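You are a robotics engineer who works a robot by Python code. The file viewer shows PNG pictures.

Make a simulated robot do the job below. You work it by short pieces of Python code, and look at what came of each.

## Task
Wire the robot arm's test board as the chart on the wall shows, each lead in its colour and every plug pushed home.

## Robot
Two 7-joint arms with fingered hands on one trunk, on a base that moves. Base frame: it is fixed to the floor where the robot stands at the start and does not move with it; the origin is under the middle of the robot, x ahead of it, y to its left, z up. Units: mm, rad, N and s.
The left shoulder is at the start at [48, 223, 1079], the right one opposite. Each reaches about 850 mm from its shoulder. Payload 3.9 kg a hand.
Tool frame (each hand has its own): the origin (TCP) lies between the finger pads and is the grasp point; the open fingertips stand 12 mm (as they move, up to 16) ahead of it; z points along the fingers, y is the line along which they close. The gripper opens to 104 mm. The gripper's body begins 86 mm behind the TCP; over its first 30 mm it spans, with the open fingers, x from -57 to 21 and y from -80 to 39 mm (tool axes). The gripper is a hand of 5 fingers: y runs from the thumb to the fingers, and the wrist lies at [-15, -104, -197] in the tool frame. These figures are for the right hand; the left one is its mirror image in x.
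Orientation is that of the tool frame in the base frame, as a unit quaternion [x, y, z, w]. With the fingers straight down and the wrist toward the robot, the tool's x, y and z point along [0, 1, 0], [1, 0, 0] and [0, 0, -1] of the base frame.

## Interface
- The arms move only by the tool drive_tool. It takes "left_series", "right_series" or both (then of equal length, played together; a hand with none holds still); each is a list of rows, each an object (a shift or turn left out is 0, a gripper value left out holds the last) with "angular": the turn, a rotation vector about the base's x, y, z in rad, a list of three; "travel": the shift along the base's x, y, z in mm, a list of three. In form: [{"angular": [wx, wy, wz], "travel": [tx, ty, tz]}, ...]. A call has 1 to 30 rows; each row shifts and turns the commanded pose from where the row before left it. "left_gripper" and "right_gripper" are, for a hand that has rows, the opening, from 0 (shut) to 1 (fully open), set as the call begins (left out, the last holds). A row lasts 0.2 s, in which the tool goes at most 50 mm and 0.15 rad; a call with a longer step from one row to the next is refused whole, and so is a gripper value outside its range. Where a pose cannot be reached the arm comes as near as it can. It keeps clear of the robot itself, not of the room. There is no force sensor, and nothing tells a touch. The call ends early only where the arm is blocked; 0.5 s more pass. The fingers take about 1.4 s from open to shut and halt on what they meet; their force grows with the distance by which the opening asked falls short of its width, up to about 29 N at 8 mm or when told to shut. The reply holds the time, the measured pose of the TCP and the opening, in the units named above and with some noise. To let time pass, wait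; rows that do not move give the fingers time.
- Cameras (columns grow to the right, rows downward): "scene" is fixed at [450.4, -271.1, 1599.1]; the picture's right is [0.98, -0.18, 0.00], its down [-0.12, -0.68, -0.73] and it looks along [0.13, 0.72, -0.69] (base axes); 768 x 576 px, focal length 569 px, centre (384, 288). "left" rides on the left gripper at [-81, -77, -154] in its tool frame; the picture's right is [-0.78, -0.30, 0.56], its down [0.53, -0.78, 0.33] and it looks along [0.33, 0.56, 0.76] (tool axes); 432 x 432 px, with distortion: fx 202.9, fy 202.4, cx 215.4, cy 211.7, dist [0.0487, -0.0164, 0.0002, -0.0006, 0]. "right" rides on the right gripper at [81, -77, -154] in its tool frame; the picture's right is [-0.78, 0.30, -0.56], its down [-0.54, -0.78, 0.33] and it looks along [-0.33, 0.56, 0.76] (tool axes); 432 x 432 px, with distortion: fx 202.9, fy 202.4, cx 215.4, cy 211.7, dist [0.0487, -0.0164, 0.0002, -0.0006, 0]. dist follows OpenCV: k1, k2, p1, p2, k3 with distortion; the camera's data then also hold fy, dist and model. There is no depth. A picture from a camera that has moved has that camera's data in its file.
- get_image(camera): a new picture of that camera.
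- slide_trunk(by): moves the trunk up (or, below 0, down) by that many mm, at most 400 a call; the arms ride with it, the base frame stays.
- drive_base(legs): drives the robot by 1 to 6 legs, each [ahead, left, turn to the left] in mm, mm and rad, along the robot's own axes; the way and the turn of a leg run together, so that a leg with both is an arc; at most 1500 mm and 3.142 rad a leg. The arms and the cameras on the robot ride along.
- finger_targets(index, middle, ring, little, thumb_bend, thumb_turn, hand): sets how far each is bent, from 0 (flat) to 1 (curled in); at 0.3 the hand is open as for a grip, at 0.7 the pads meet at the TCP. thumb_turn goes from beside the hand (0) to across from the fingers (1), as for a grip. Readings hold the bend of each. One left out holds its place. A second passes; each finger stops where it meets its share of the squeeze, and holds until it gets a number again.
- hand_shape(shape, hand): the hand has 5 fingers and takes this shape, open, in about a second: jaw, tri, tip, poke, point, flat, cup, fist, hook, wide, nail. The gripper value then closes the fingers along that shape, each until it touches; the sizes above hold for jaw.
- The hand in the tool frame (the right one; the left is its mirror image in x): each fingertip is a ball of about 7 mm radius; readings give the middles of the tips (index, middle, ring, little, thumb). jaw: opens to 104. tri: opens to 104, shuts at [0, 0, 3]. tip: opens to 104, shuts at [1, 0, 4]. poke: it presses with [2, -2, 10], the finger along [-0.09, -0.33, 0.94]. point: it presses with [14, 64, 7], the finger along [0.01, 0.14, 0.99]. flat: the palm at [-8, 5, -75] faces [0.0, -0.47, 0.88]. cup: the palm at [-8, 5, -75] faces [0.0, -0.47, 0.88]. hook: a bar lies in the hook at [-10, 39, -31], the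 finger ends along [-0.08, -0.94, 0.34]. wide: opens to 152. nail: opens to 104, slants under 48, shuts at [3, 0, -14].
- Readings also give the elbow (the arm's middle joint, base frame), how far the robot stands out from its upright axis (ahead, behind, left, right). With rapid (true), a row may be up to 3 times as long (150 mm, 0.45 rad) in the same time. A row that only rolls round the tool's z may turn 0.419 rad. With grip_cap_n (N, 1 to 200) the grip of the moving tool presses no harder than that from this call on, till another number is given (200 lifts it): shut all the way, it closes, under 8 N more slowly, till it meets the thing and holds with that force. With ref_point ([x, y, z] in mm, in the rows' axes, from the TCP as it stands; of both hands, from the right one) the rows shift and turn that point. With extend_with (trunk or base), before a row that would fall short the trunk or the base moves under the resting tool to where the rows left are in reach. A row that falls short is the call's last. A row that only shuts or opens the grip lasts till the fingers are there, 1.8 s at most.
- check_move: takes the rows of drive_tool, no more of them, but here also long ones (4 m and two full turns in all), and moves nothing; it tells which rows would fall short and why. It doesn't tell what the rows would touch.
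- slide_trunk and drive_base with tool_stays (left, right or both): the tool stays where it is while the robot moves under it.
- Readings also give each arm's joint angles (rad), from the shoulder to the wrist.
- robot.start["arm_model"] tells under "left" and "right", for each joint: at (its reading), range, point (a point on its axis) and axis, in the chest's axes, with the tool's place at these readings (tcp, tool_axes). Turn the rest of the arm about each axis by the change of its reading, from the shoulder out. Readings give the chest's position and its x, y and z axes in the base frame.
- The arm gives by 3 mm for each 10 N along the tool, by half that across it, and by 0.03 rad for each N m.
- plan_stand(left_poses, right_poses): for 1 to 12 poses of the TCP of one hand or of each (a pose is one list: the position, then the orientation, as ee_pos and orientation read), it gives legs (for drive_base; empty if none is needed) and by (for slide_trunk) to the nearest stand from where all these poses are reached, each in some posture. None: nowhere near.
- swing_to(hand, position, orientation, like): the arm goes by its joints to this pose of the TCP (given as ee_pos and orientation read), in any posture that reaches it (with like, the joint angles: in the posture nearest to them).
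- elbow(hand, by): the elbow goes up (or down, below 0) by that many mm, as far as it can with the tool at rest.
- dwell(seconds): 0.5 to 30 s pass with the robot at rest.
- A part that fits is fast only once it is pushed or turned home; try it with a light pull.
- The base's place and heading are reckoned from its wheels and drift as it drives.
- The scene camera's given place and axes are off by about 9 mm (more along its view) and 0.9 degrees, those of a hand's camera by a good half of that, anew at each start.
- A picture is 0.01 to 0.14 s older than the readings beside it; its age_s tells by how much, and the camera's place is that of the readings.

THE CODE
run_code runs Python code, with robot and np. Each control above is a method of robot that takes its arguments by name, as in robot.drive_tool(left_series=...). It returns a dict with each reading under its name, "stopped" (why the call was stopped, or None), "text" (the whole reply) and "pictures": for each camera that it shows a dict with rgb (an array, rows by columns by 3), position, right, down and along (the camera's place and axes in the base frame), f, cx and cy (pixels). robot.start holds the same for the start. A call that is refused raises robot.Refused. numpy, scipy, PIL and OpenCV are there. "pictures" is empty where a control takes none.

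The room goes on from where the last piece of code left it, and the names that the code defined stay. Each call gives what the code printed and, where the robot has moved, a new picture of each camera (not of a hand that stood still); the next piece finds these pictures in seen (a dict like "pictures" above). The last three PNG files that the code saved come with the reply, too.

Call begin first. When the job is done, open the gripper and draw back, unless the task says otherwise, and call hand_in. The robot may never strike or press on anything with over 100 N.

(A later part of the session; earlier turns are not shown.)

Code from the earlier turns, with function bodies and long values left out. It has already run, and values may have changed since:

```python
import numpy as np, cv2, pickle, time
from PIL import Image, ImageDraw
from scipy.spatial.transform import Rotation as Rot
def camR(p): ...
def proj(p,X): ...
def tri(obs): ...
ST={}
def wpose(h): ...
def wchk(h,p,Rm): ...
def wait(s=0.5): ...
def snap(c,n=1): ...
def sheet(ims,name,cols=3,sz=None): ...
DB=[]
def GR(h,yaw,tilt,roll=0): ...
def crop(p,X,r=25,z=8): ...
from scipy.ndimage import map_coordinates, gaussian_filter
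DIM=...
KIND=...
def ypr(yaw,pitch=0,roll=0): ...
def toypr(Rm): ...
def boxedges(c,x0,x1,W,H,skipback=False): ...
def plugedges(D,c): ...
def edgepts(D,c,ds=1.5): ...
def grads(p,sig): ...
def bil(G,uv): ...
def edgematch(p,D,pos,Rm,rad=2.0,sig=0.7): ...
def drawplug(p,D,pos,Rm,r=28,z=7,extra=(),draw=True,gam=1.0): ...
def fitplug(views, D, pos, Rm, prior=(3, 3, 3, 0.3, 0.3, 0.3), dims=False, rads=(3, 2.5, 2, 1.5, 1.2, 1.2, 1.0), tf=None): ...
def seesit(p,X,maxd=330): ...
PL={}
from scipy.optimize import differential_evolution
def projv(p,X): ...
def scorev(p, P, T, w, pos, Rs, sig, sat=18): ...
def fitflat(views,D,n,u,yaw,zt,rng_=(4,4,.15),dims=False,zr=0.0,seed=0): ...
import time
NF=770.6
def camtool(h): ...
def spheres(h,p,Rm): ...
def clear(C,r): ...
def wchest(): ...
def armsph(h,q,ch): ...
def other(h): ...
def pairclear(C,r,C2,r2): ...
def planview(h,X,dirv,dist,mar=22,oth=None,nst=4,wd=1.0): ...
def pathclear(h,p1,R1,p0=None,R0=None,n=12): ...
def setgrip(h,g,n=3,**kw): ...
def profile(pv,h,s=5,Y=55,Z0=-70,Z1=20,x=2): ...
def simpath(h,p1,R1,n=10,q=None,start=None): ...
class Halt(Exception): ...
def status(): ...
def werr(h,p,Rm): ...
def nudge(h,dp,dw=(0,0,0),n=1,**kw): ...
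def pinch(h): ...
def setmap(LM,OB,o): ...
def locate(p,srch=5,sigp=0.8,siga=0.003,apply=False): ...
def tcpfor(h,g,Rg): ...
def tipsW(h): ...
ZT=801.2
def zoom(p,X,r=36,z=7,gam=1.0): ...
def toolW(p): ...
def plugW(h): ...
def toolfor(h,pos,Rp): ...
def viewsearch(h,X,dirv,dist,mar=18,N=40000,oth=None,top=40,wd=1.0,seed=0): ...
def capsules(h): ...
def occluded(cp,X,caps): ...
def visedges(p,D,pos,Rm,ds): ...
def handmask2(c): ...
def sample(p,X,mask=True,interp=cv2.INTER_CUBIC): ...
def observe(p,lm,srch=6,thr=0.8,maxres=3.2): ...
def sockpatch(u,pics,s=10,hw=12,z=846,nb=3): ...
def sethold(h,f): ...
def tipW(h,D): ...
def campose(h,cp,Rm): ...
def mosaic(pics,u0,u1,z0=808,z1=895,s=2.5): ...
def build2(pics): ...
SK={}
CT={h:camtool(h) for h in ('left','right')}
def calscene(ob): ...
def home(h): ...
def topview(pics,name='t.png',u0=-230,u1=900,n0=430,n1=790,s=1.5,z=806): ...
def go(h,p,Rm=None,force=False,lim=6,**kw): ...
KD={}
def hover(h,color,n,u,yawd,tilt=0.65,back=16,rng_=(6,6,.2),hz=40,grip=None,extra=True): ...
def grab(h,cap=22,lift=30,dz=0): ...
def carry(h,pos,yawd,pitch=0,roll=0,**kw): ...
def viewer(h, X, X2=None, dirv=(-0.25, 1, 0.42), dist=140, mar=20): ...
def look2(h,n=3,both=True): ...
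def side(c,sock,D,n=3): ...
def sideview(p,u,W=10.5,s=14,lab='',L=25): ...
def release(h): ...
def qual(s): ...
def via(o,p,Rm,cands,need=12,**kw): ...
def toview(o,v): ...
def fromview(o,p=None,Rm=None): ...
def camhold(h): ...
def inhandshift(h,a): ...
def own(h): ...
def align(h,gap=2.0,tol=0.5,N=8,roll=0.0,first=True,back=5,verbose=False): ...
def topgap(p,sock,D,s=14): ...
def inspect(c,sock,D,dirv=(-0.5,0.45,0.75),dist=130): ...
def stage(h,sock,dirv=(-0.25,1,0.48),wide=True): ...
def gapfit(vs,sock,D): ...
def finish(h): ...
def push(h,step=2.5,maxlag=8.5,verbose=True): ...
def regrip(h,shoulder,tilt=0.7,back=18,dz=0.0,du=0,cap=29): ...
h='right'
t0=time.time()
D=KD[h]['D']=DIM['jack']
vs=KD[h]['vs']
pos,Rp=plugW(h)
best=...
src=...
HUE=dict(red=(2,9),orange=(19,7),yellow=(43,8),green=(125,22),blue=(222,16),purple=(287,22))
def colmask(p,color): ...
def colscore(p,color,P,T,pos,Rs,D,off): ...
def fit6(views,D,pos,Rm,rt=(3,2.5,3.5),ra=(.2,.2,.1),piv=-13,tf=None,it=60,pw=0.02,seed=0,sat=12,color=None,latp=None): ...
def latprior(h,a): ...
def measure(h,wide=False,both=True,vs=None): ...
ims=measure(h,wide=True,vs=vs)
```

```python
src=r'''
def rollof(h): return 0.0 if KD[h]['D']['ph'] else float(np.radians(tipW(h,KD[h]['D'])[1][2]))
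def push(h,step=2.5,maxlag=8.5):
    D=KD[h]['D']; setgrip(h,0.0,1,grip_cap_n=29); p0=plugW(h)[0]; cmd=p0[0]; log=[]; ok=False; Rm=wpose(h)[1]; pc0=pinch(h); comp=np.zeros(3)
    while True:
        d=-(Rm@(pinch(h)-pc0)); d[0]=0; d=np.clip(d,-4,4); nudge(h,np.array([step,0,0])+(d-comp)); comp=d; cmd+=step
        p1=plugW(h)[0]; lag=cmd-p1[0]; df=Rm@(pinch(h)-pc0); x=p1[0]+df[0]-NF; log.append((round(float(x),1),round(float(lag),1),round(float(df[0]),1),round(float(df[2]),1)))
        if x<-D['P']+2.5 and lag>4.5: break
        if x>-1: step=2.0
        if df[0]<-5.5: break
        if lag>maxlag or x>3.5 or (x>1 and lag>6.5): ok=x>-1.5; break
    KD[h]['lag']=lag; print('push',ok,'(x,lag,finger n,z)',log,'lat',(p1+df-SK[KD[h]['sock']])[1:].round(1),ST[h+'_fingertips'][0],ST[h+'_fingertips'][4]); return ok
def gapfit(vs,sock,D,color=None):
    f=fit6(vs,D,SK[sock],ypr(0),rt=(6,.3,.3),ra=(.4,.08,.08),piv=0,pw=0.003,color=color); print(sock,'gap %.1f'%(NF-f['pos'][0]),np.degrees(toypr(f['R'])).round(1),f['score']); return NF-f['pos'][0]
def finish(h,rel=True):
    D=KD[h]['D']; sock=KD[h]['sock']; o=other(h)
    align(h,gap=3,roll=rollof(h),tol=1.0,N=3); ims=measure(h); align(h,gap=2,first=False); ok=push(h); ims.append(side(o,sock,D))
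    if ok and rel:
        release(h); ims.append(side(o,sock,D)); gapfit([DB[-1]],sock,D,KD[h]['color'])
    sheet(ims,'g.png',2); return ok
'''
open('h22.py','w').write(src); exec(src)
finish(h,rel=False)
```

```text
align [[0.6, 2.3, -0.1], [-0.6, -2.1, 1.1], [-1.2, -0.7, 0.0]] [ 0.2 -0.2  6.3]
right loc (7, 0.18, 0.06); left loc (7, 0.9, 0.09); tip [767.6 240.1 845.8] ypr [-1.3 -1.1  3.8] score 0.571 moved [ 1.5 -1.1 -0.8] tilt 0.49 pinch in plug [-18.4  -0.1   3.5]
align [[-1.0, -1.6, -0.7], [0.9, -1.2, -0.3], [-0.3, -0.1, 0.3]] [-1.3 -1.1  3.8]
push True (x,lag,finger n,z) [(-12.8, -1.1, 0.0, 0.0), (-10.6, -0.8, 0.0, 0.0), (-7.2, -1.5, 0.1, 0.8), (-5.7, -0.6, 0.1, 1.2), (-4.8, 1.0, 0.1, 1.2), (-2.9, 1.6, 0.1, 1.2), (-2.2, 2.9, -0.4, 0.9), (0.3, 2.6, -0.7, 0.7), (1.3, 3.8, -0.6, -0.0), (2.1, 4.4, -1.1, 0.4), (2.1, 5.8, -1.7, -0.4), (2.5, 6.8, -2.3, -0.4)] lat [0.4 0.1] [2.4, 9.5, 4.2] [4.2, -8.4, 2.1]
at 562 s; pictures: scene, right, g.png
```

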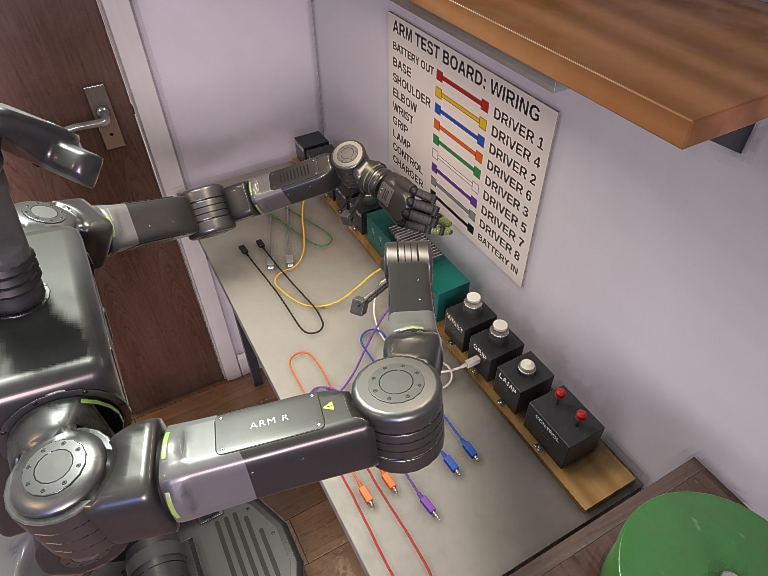

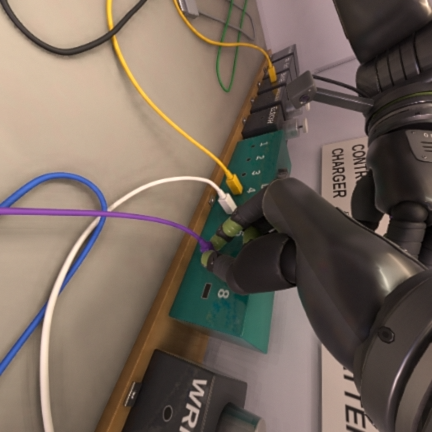

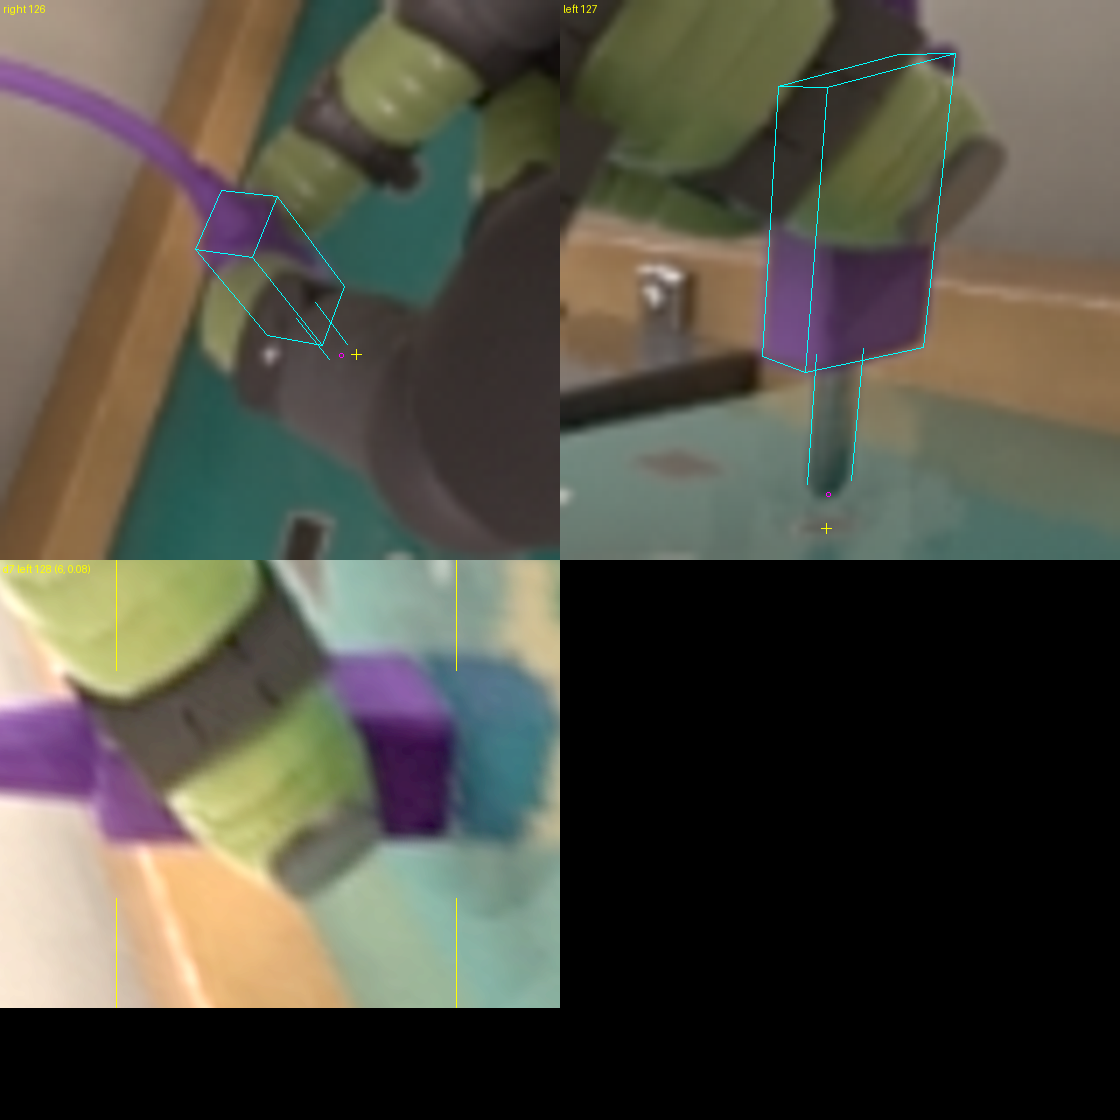

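```python
release(h); ims=[side('left','d7',D)]; gapfit([DB[-1]],'d7',D,'purple'); sheet(ims,'g.png')
fromview('left'); go('right',[700,200,930]); go('right',[610,-60,960],GR('right',-0.9,0.45)); wait(0.5); status()
OV=[snap('scene',2),snap('right',2)]; topview(OV,u0=-230,u1=420,s=2.2)
```

```text
d7 gap 0.5 [3.4 0.6 2.5] 0.597
left [ 598.9  467.2 1012. ] q [ 1.58  1.39 -1.    2.16  1.68 -1.16 -0.57] elb [ 284.  730. 1080.] w 17.0 clr hand 176 arm 54
right [612.  -58.4 958.1] q [ 2.17  1.16 -1.84  2.3   1.14 -1.16  0.44] elb [ 331. -331. 1138.] w 17.0 clr hand 157 arm 222
at 574 s; pictures: scene, right, left, g.png, t.png
```

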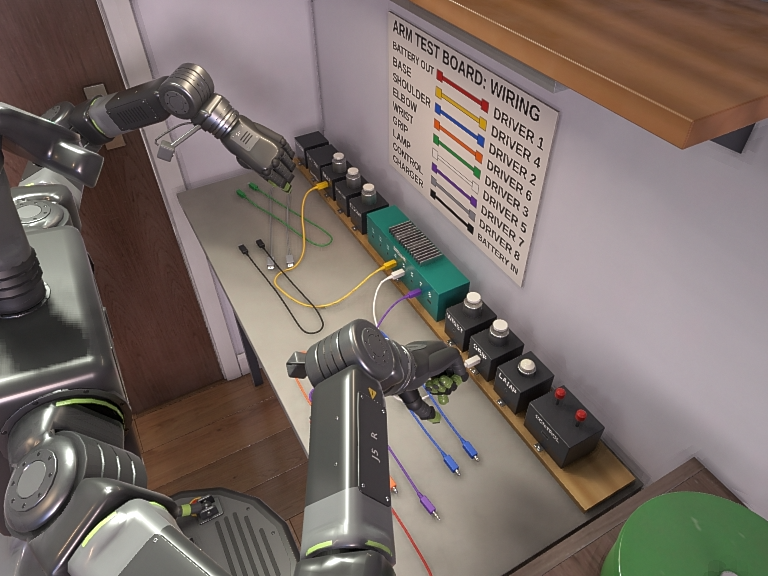

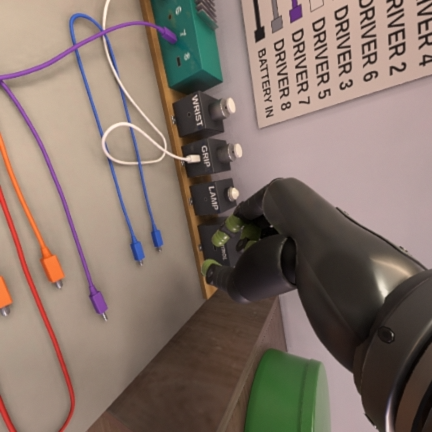

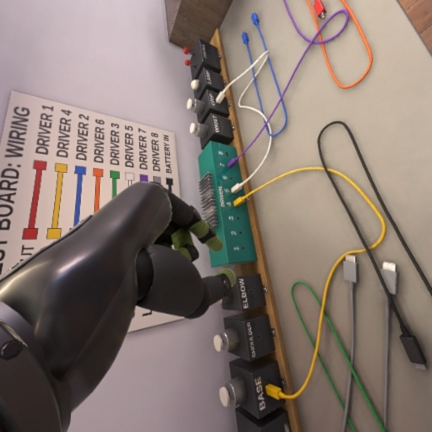

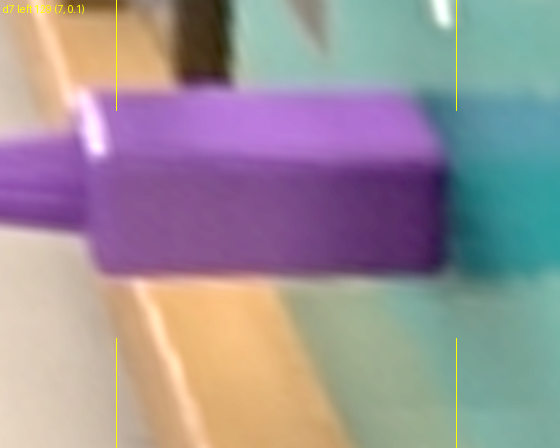

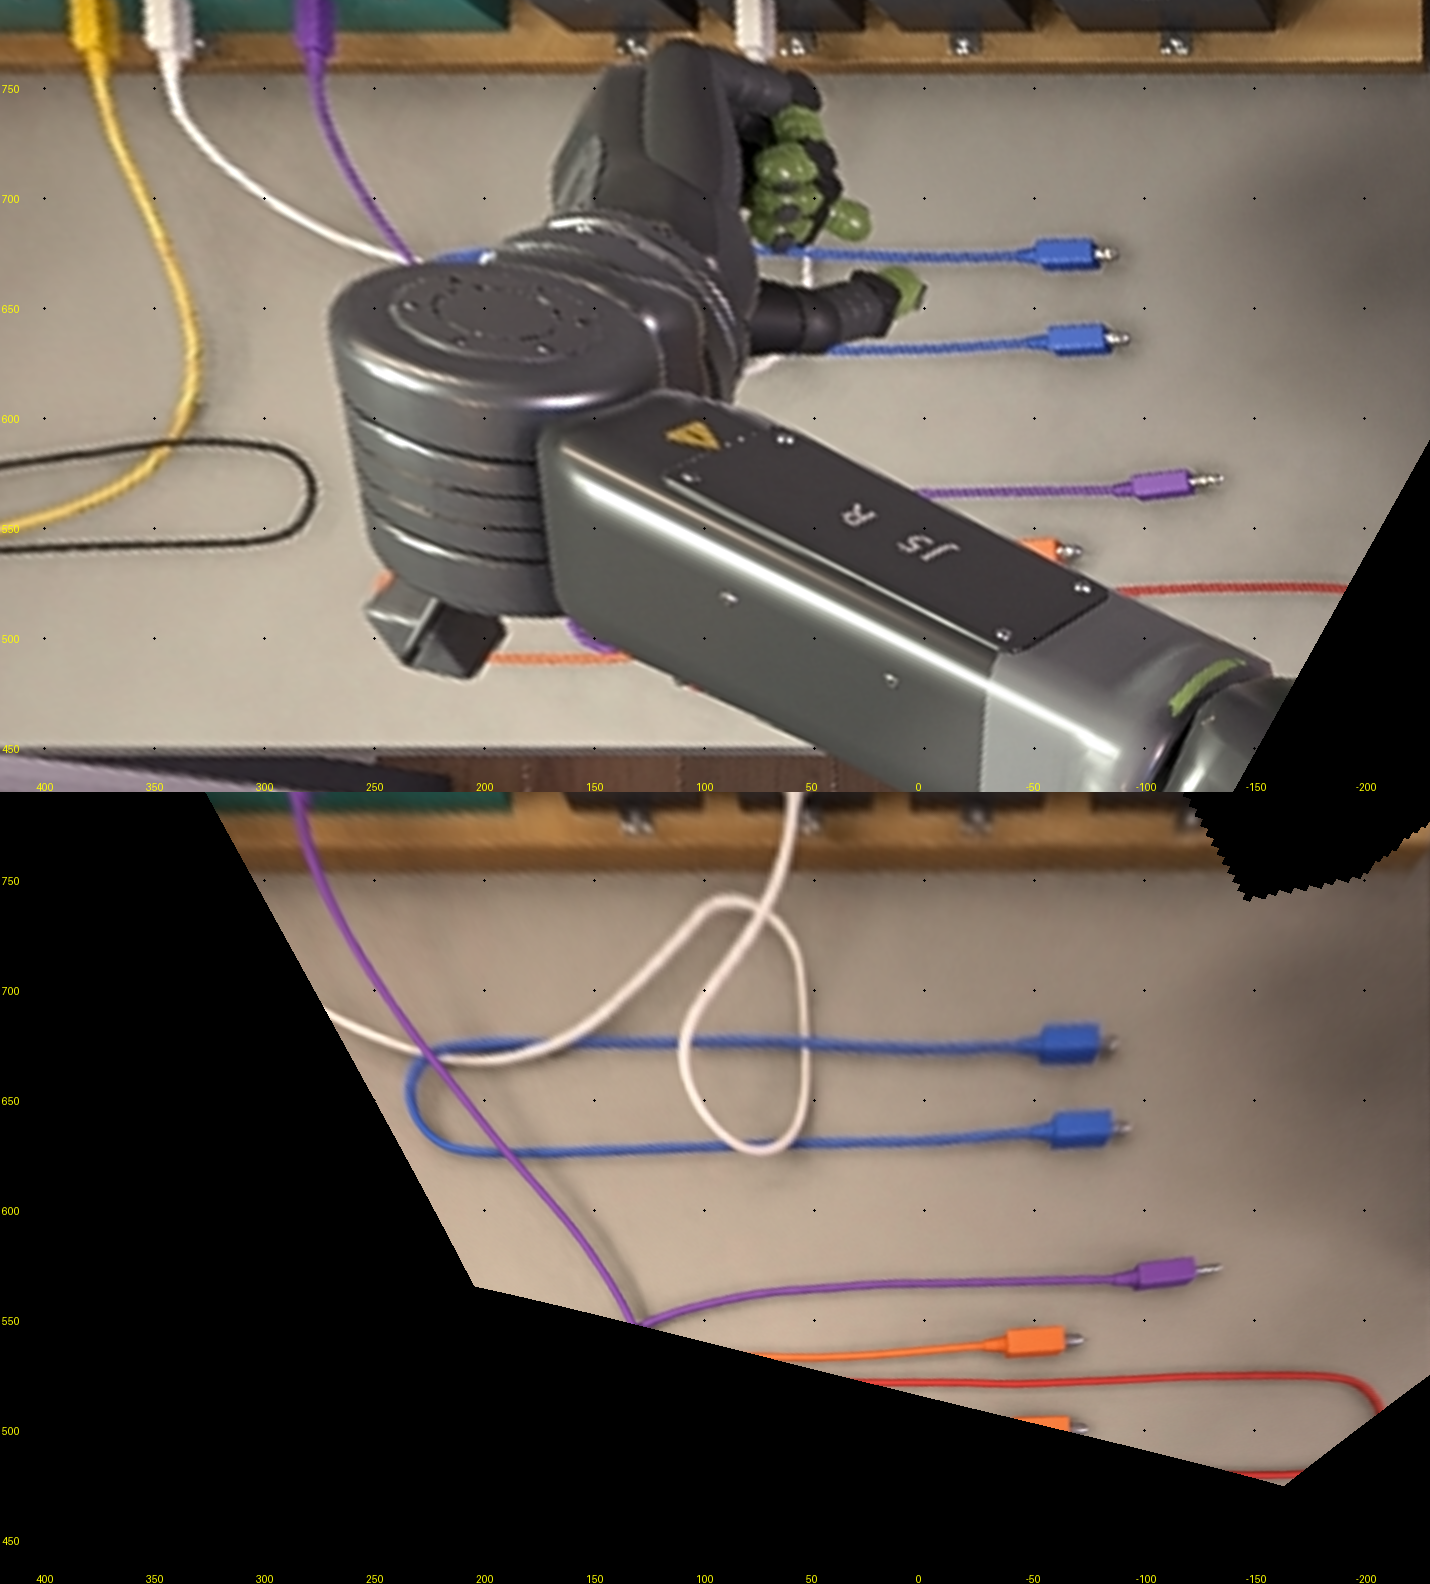

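```python
h='right'
ims=[hover(h,'blue',637,-83,-85,tilt=0.65)]
ims.append(grab(h,cap=27,lift=18)); sheet(ims,'f.png')
go('left',[640,470,980],GR('left',-0.05,0.3))
carry(h,[560,-60,840],-90,0,step=15); ims=[]
for pos,yw,pt in (([570,30,950],-50,0.3),([595,120,1100],-15,0.6),([595,160,1220],0,0.8)):
    T=toolfor(h,pos,ypr(np.radians(yw),pt)); t=wchk(h,*T); print(t[:22])
    if not t.startswith('every'): break
    carry(h,pos,yw,pt,step=18); wait(0.5); ims.append(Image.fromarray(snap('left')['rgb']).crop((130,0,400,270)))
sheet(ims,'g.png',sz=600); status()
```

```text
seen [635.6 -82.7 806.4] -87.5 score 0.30
tips [[653.7, -66.1, 807.6], [616.9, -68.4, 809.0]] want [634.8 -66.8 806.4]
closed 5.9 4.4 [[645.9, -64.1, 809.5], [627.8, -66.0, 810.6]]
lifted 4.2 [1.0, 9.2, 2.8] [-0.4, -9.1, 3.0]
right hand would fall 
Traceback (most recent call last):
  File "code73", line 11, in <module>
    sheet(ims,'g.png',sz=600); status()
    ~~~~~^^^^^^^^^^^^^^^^^^^^
ValueError: max() iterable argument is empty
at 589 s; pictures: scene, right, left, f.png
```

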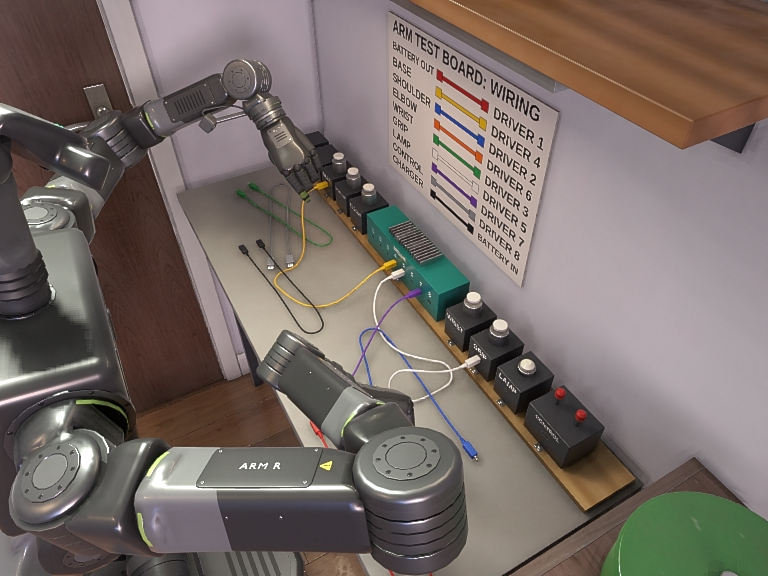

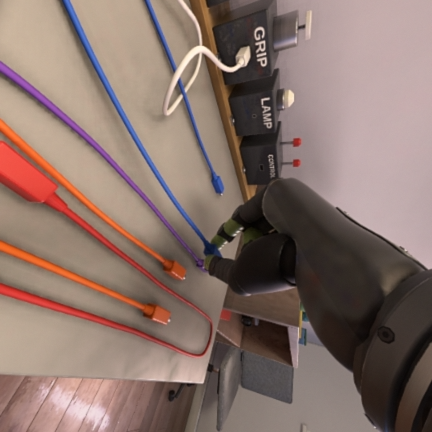

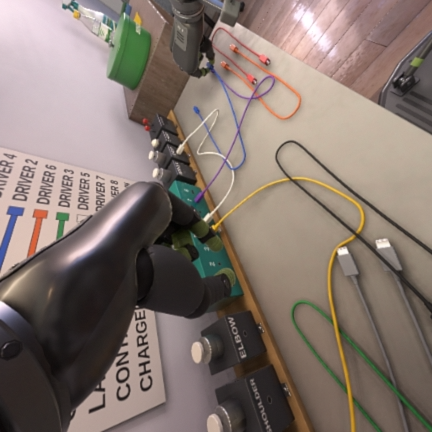

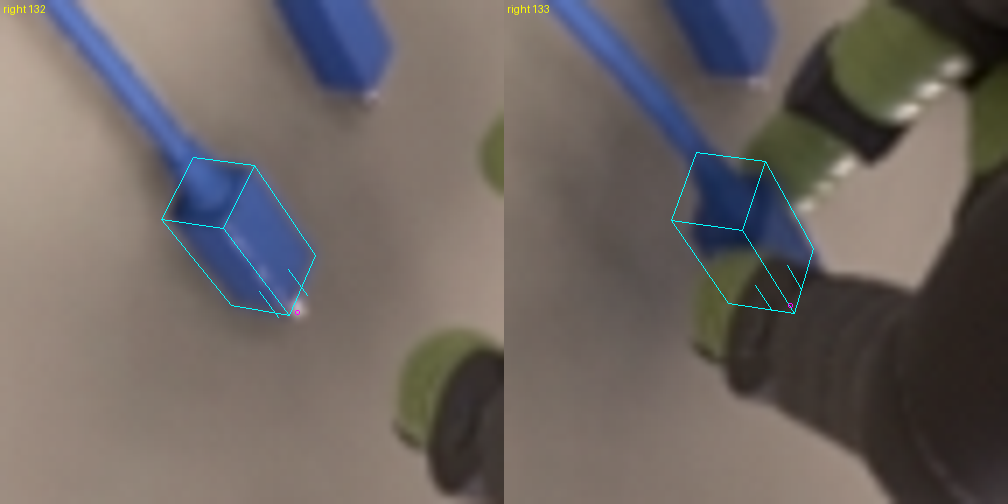

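```python
ims=[]
for pos,yw,pt in (([610,0,940],-40,0.1),([610,110,1090],-10,0.5),([600,160,1220],5,0.7)):
    T=toolfor(h,pos,ypr(np.radians(yw),pt)); t=wchk(h,*T); print(t[:200].split('\n')[0])
    if not t.startswith('every'): break
    carry(h,pos,yw,pt,step=18); wait(0.5); ims.append(Image.fromarray(snap('left')['rgb']).crop((130,0,400,270)))
if ims: sheet(ims,'g.png',sz=600)
status()
```

```text
every row is in reach
right hand would fall short: row 1 (row 1: joint 4 at its end (1 is at the shoulder); short by 149.0 mm and 0.559 rad; another posture of the arm reaches the last pose; with extend_with the robot look
left [641.2 469.4 978.6] q [ 1.52  1.16 -1.02  1.72  1.99 -1.4  -1.12] elb [ 351.  703. 1055.] w 17.0 clr hand 123 arm 80
right [597.   11.  945.7] q [ 2.23  0.89 -2.03  2.5   0.74 -1.25  0.69] elb [ 392. -282. 1178.] w 4.0 clr hand 143 arm 228
at 592 s; pictures: scene, right, g.png
```

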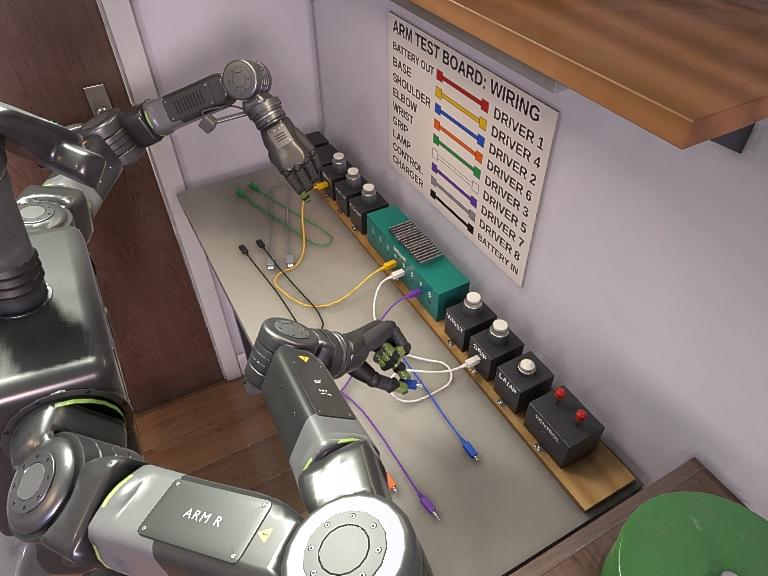

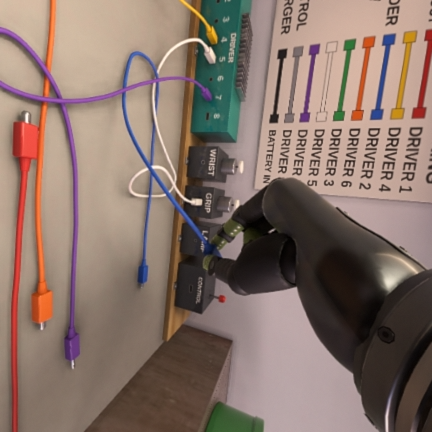

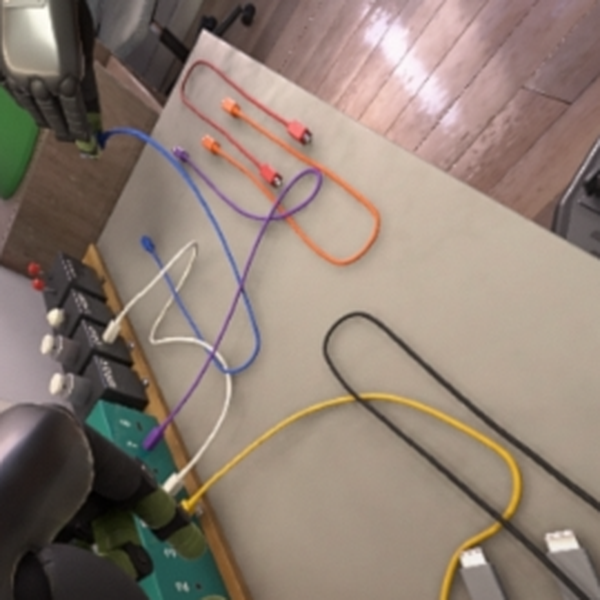

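```python
def rise(h,wps,crop=(130,0,400,270),step=18):
    ims=[]
    for pos,yw,pt in wps:
        T=toolfor(h,pos,ypr(np.radians(yw),pt)); t=wchk(h,*T); print(t[:200].split('\n')[0])
        if not t.startswith('every'): break
        carry(h,pos,yw,pt,step=step); wait(0.6); ims.append(Image.fromarray(snap(other(h))['rgb']).crop(crop))
    if ims: sheet(ims,'g.png',sz=600)
    status()
rise(h,[([650,90,1040],-5,0.15),([630,150,1170],5,0.5),([615,170,1270],10,0.7)])
```

```text
every row is in reach
every row is in reach
every row is in reach
left [641.4 469.5 979.1] q [ 1.52  1.16 -1.02  1.72  1.99 -1.4  -1.12] elb [ 353.  704. 1057.] w 17.0 clr hand 122 arm 80
right [ 597.7  167.5 1263.6] q [ 2.62  0.8  -1.68  2.13  1.36 -0.59 -0.39] elb [ 349. -258. 1268.] w 4.6 clr hand 102 arm 218
at 600 s; pictures: scene, right, g.png
```

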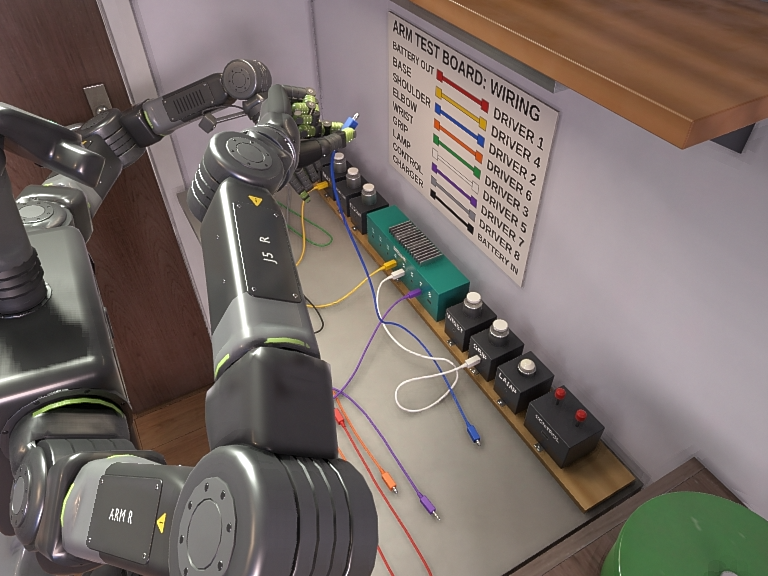

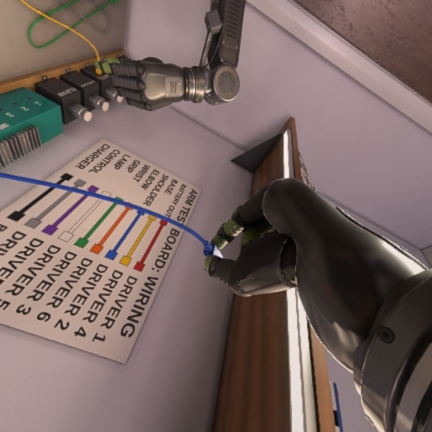

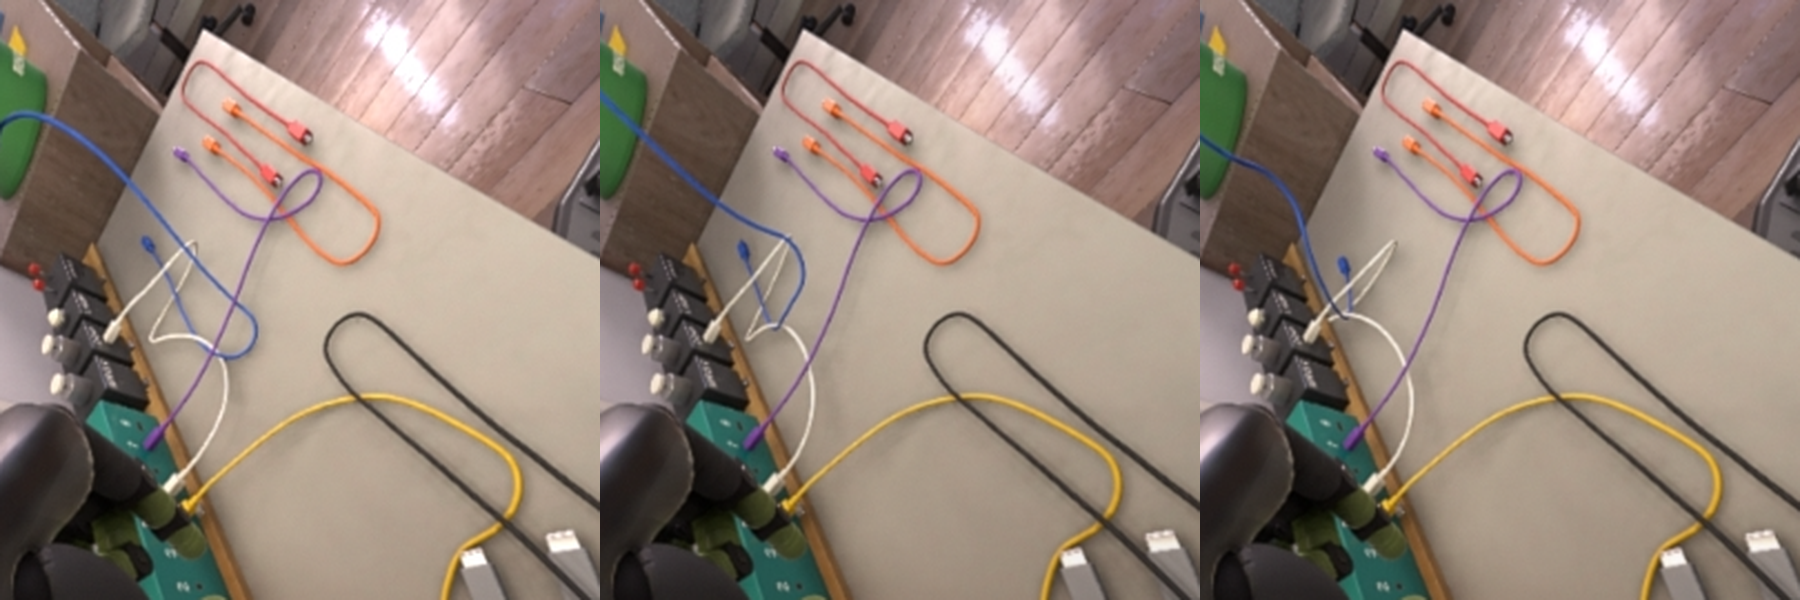

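```python
rise(h,[([610,200,1350],10,0.8),([605,220,1430],10,0.9),([600,240,1510],10,1.0)],step=12)
```

```text
every row is in reach
every row is in reach
every row is in reach
left [641.3 469.7 979. ] q [ 1.52  1.16 -1.02  1.72  1.99 -1.4  -1.12] elb [ 350.  702. 1061.] w 17.0 clr hand 121 arm 80
right [ 584.9  237.4 1495.2] q [ 2.67  0.43 -1.35  1.51  1.49 -0.76 -0.75] elb [ 370. -155. 1330.] w 4.8 clr hand 97 arm 223
at 609 s; pictures: scene, right, g.png
```

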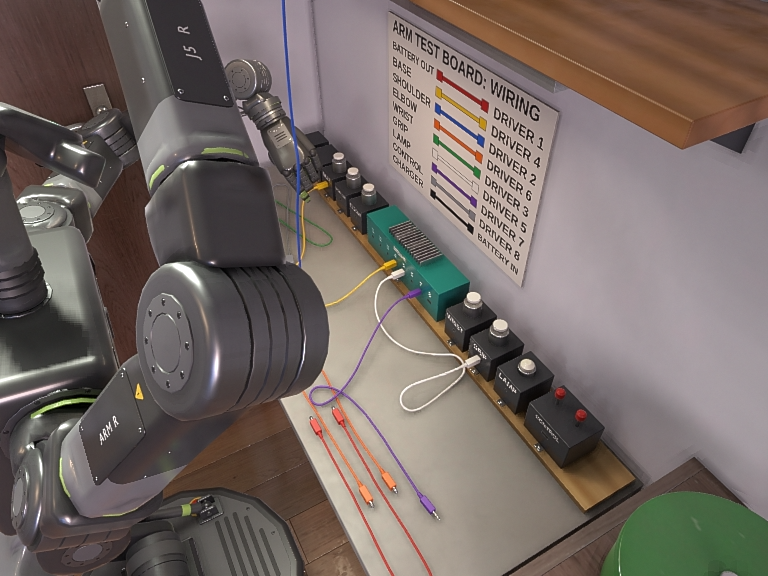

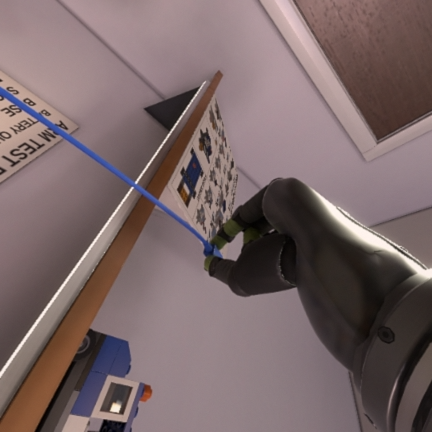

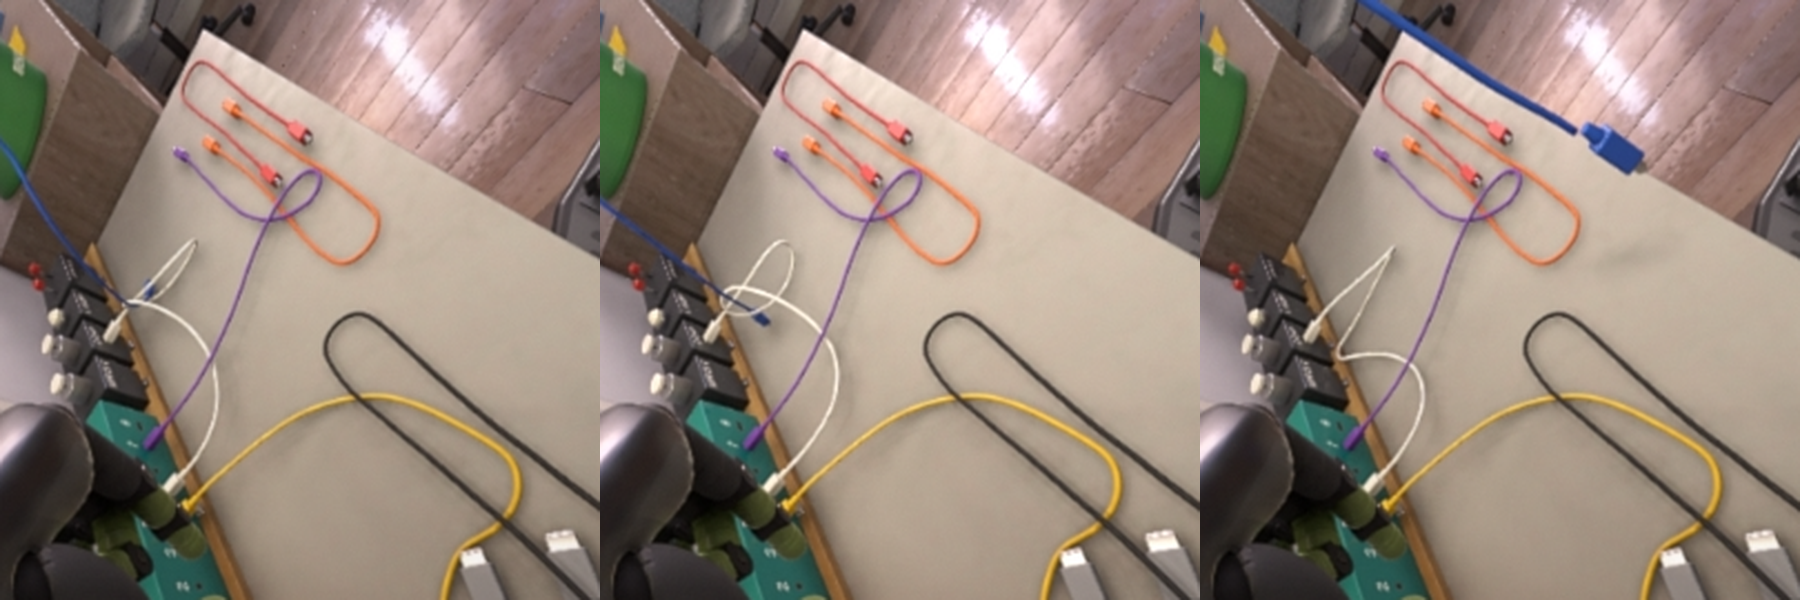

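```python
carry(h,[610,100,1530],5,1.0,step=15); carry(h,[635,-110,1530],-5,0.9,step=12); 
go('left',[620,330,1000],GR('left',-0.1,0.35)); wait(8)
def blob(p,color,near,r=45):
    uv=proj(p,np.array(near,float)); M=colmask(p,color); M=cv2.erode(M,np.ones((3,3))) if p['cam']!='scene' else cv2.erode(M,np.ones((4,4)))
    M=gaussian_filter(M,1.5); x,y=int(uv[0]),int(uv[1]); x0,y0=max(x-r,0),max(y-r,0); sub=M[y0:y+r,x0:x+r]; j,i=np.unravel_index(sub.argmax(),sub.shape); return (i+x0,j+y0),float(sub.max())
a=snap('left'); b=snap('scene'); g=plugW(h)[0]+[-33,15,-630]
ua,ub=blob(a,'blue',g),blob(b,'blue',g); X,e=tri([(a,ua[0]),(b,ub[0])]); print(ua,ub,X,e); status()
```

```text
((np.int64(189), np.int64(102)), 0.6956505179405212) ((np.int64(446), np.int64(455)), 0.8939405083656311) [601.386 -99.571 904.582] [0.4, 0.6]
left [620.7 331.  999.6] q [ 1.61  0.93 -1.06  1.93  1.83 -1.29 -0.77] elb [ 413.  663. 1065.] w 17.0 clr hand 117 arm 135
right [ 621.3 -111.8 1518.4] q [ 2.64  0.88 -1.22  1.26  1.82 -1.16 -1.4 ] elb [ 325. -278. 1261.] w 4.4 clr hand 64 arm 234
at 628 s; pictures: scene, right, left
```

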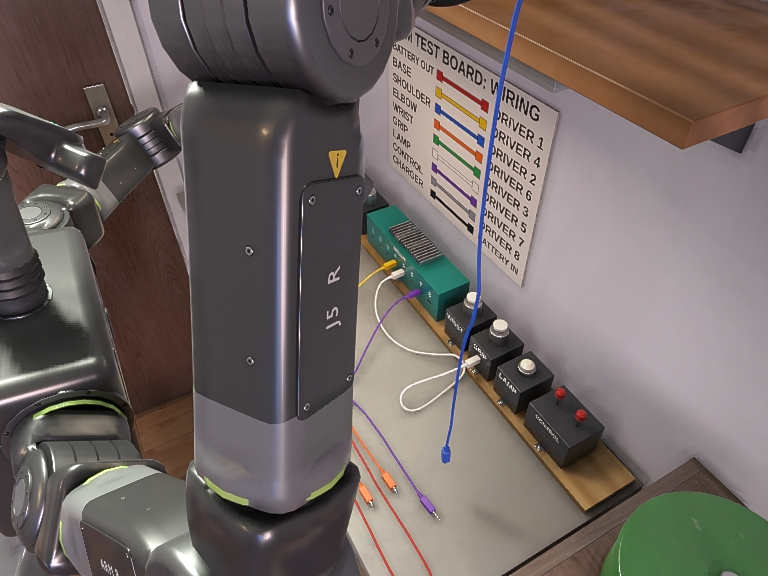

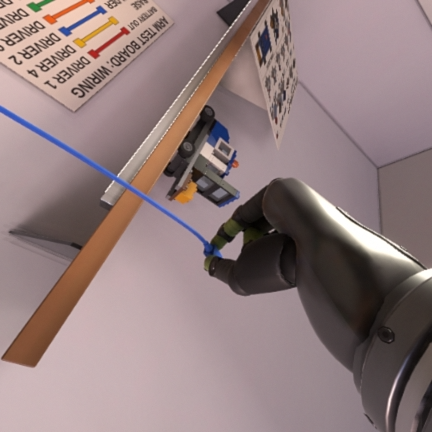

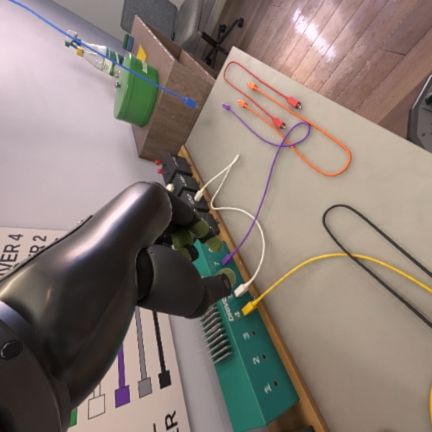

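```python
dz=X[2]-23-ZT; p0=plugW(h)[0]
carry(h,p0+[5,0,-dz+5],-5,0.9,step=12); wait(1.0); p1=plugW(h)[0]
go('left',[620,600,1010],GR('left',0.3,0.4))
for dn,du,dzz,yw,pt in ((0,25,45,-5,0.85),(5,110,130,-5,0.7),(30,250,260,-5,0.5),(50,400,400,-5,0.25),(60,490,520,-5,0.05)):
    carry(h,p1+[dn,du,-dzz],yw,pt,step=16)
ims=stage(h,'d2'); sheet(ims,'g.png')
```

```text
{'p': array([844.388, 408.945, 961.76 ]), 'dir': array([-0.25,  0.83,  0.5 ]), 'dist': 165, 'ytr': array([-0.44,  1.17, -0.28]), 'uv': (52, 125), 'cost': np.float64(2.2)}
right loc (6, 0.56, 0.05); left loc (6, 1.55, 0.05); tip [761.5 401.7 847.7] ypr [1.1 1.2 0.6] score 0.592 moved [ 0.3 -0.8  1.1] tilt 0.65 pinch in plug [-17.6   0.    3.3]
left [842.8 408.9 962.2] q [ 1.24  0.74 -0.8   1.05  2.37 -1.08 -2.38] elb [433. 619. 978.] w 17.0 clr hand 32 arm 103
right [732.8 402.3 853.1] q [ 1.62 -0.08 -1.63  1.22  1.   -0.71 -0.23] elb [ 523.    9. 1047.] w 4.9 clr hand 28 arm 173
at 654 s; pictures: scene, right, left, g.png
```

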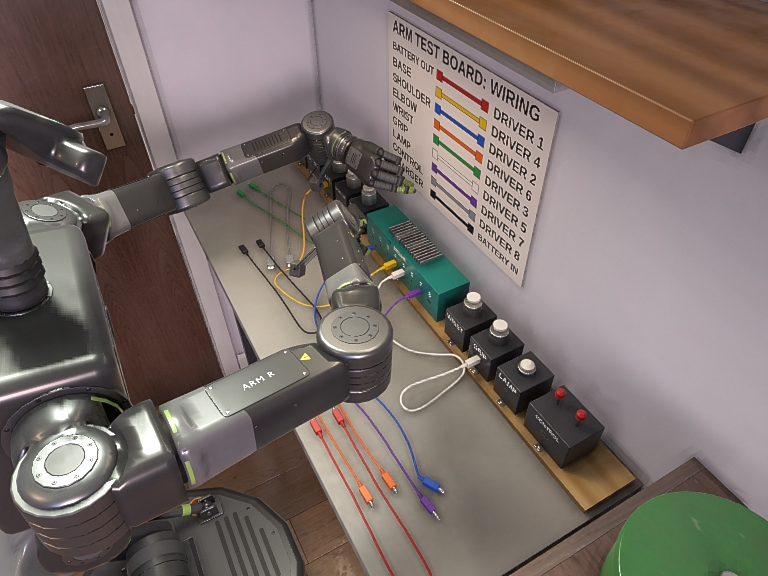

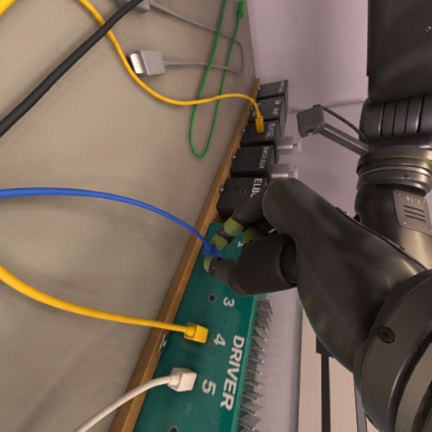

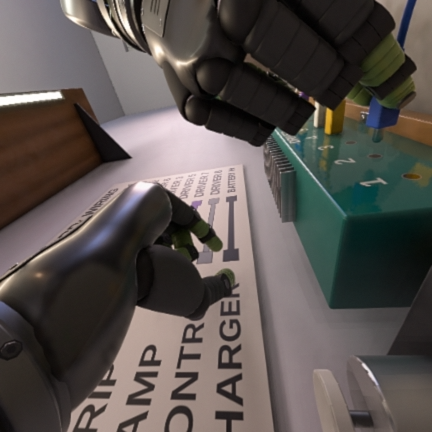

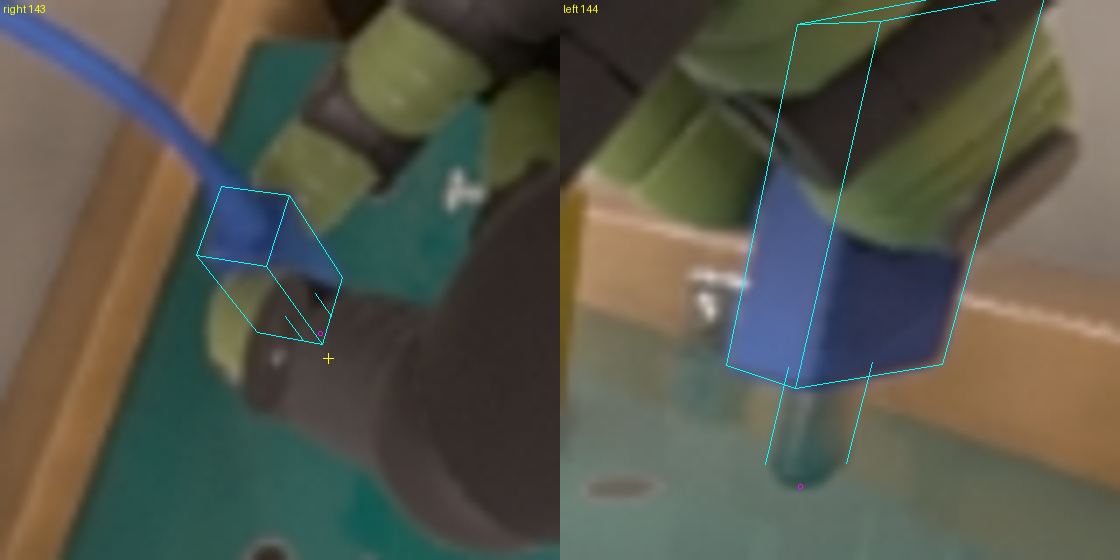

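```python
finish(h,rel=False)
```

```text
align [[-1.0, -0.3, -0.8]] [0.2 0.2 0.8]
right loc (6, 0.7, 0.06); left loc (7, 2.18, 0.08); tip [767.2 402.  846.8] ypr [ 0.6 -0.4 -2.4] score 0.618 moved [0.6 0.9 1.2] tilt 0.63 pinch in plug [-17.7  -0.1   3.1]
align [[-1.4, 0.6, 0.4], [-0.8, -1.0, 1.0], [1.1, 0.0, -0.6]] [ 0.5 -0.2 -2.3]
push True (x,lag,finger n,z) [(-9.3, 0.7, 0.0, 0.0), (-8.6, 2.5, 0.0, 0.0), (-4.5, 0.7, -0.2, -0.2), (-5.4, 4.1, -0.2, -0.2), (-4.4, 4.9, -0.9, -0.4), (-0.9, 3.9, -0.9, -0.4), (-0.1, 5.0, -0.9, -0.4), (0.6, 6.6, -0.7, -1.5), (0.5, 8.3, -1.1, -1.6), (1.2, 9.9, -0.9, -1.5)] lat [ 0.9 -0.7] [1.9, 9.0, 4.8] [1.6, -9.9, 2.9]
at 666 s; pictures: scene, right, g.png
```

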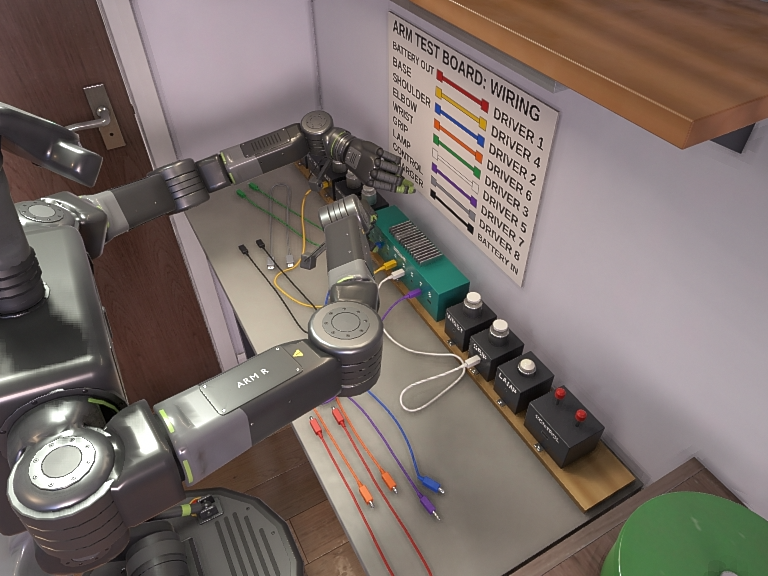

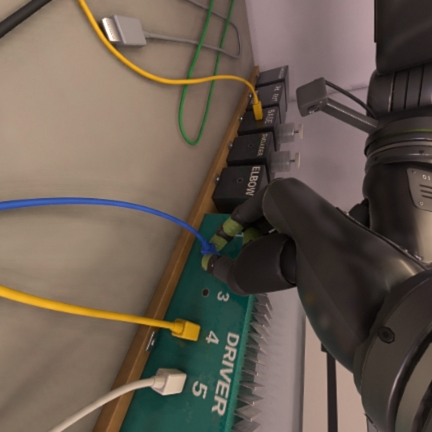

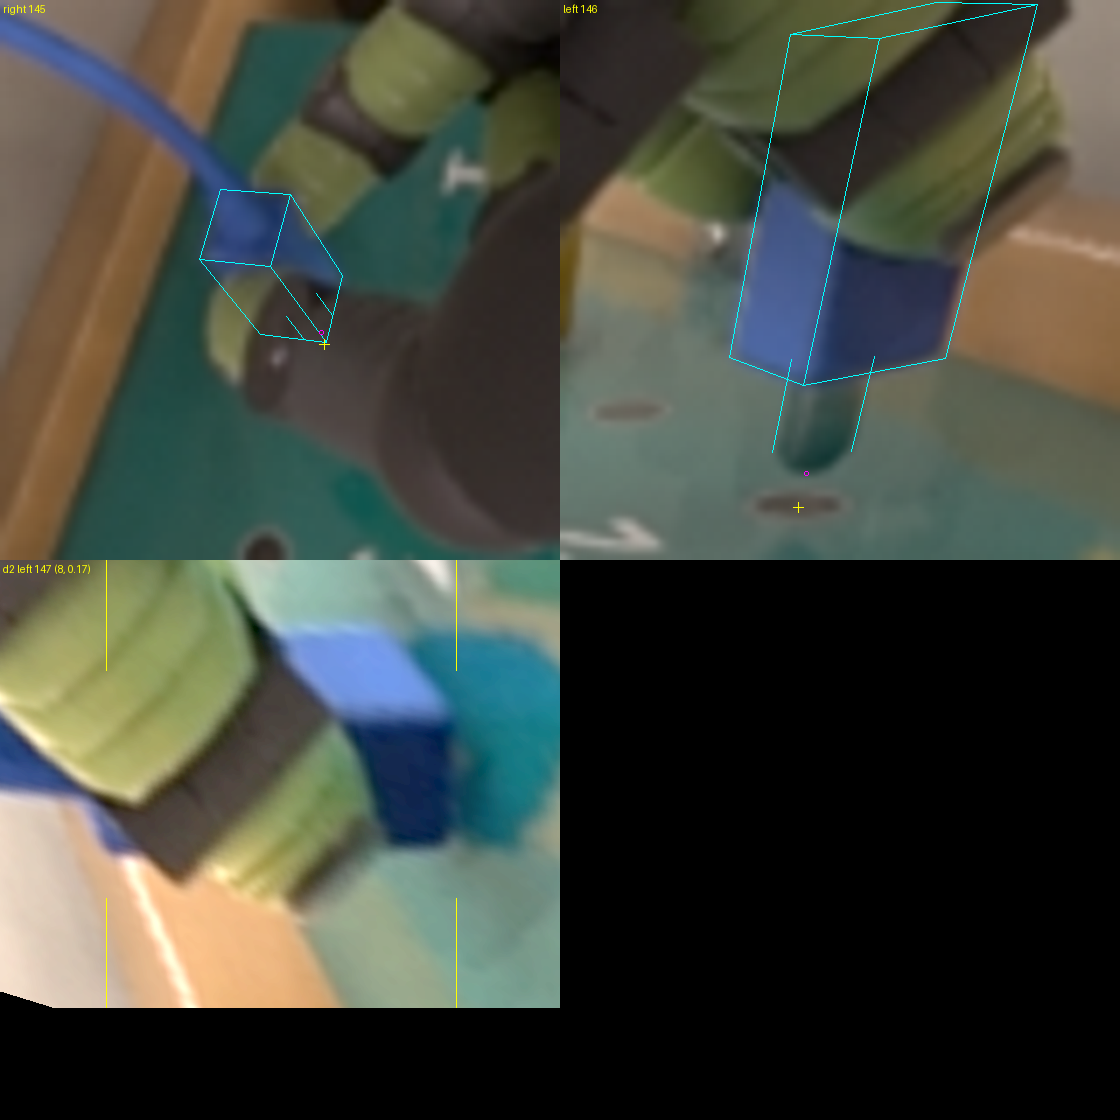

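```python
D=KD[h]['D']; release(h); ims=[side('left','d2',D)]; gapfit([DB[-1]],'d2',D,'blue'); sheet(ims,'g.png')
fromview('left',[620,620,1000],GR('left',0.45,0.4)); go('right',[690,330,940]); go('right',[620,-130,1010],GR('right',-0.3,0.5)); wait(0.5); status()
OV=[snap('scene',2),snap('left',2),snap('right',2)]; topview(OV)
```

```text
d2 gap 0.0 [ 6.2  3.1 -6.6] 0.642
left [ 621.2  617.5 1001.1] q [ 1.45  1.52 -0.95  1.76  1.91 -1.24 -1.  ] elb [ 237.  737. 1083.] w 17.0 clr hand 155 arm 48
right [ 622.6 -129.7 1010.5] q [ 1.8   1.4  -1.3   2.    1.82 -1.11 -0.83] elb [ 272. -354. 1086.] w 20.5 clr hand 129 arm 209
at 680 s; pictures: scene, right, left, g.png, t.png
```

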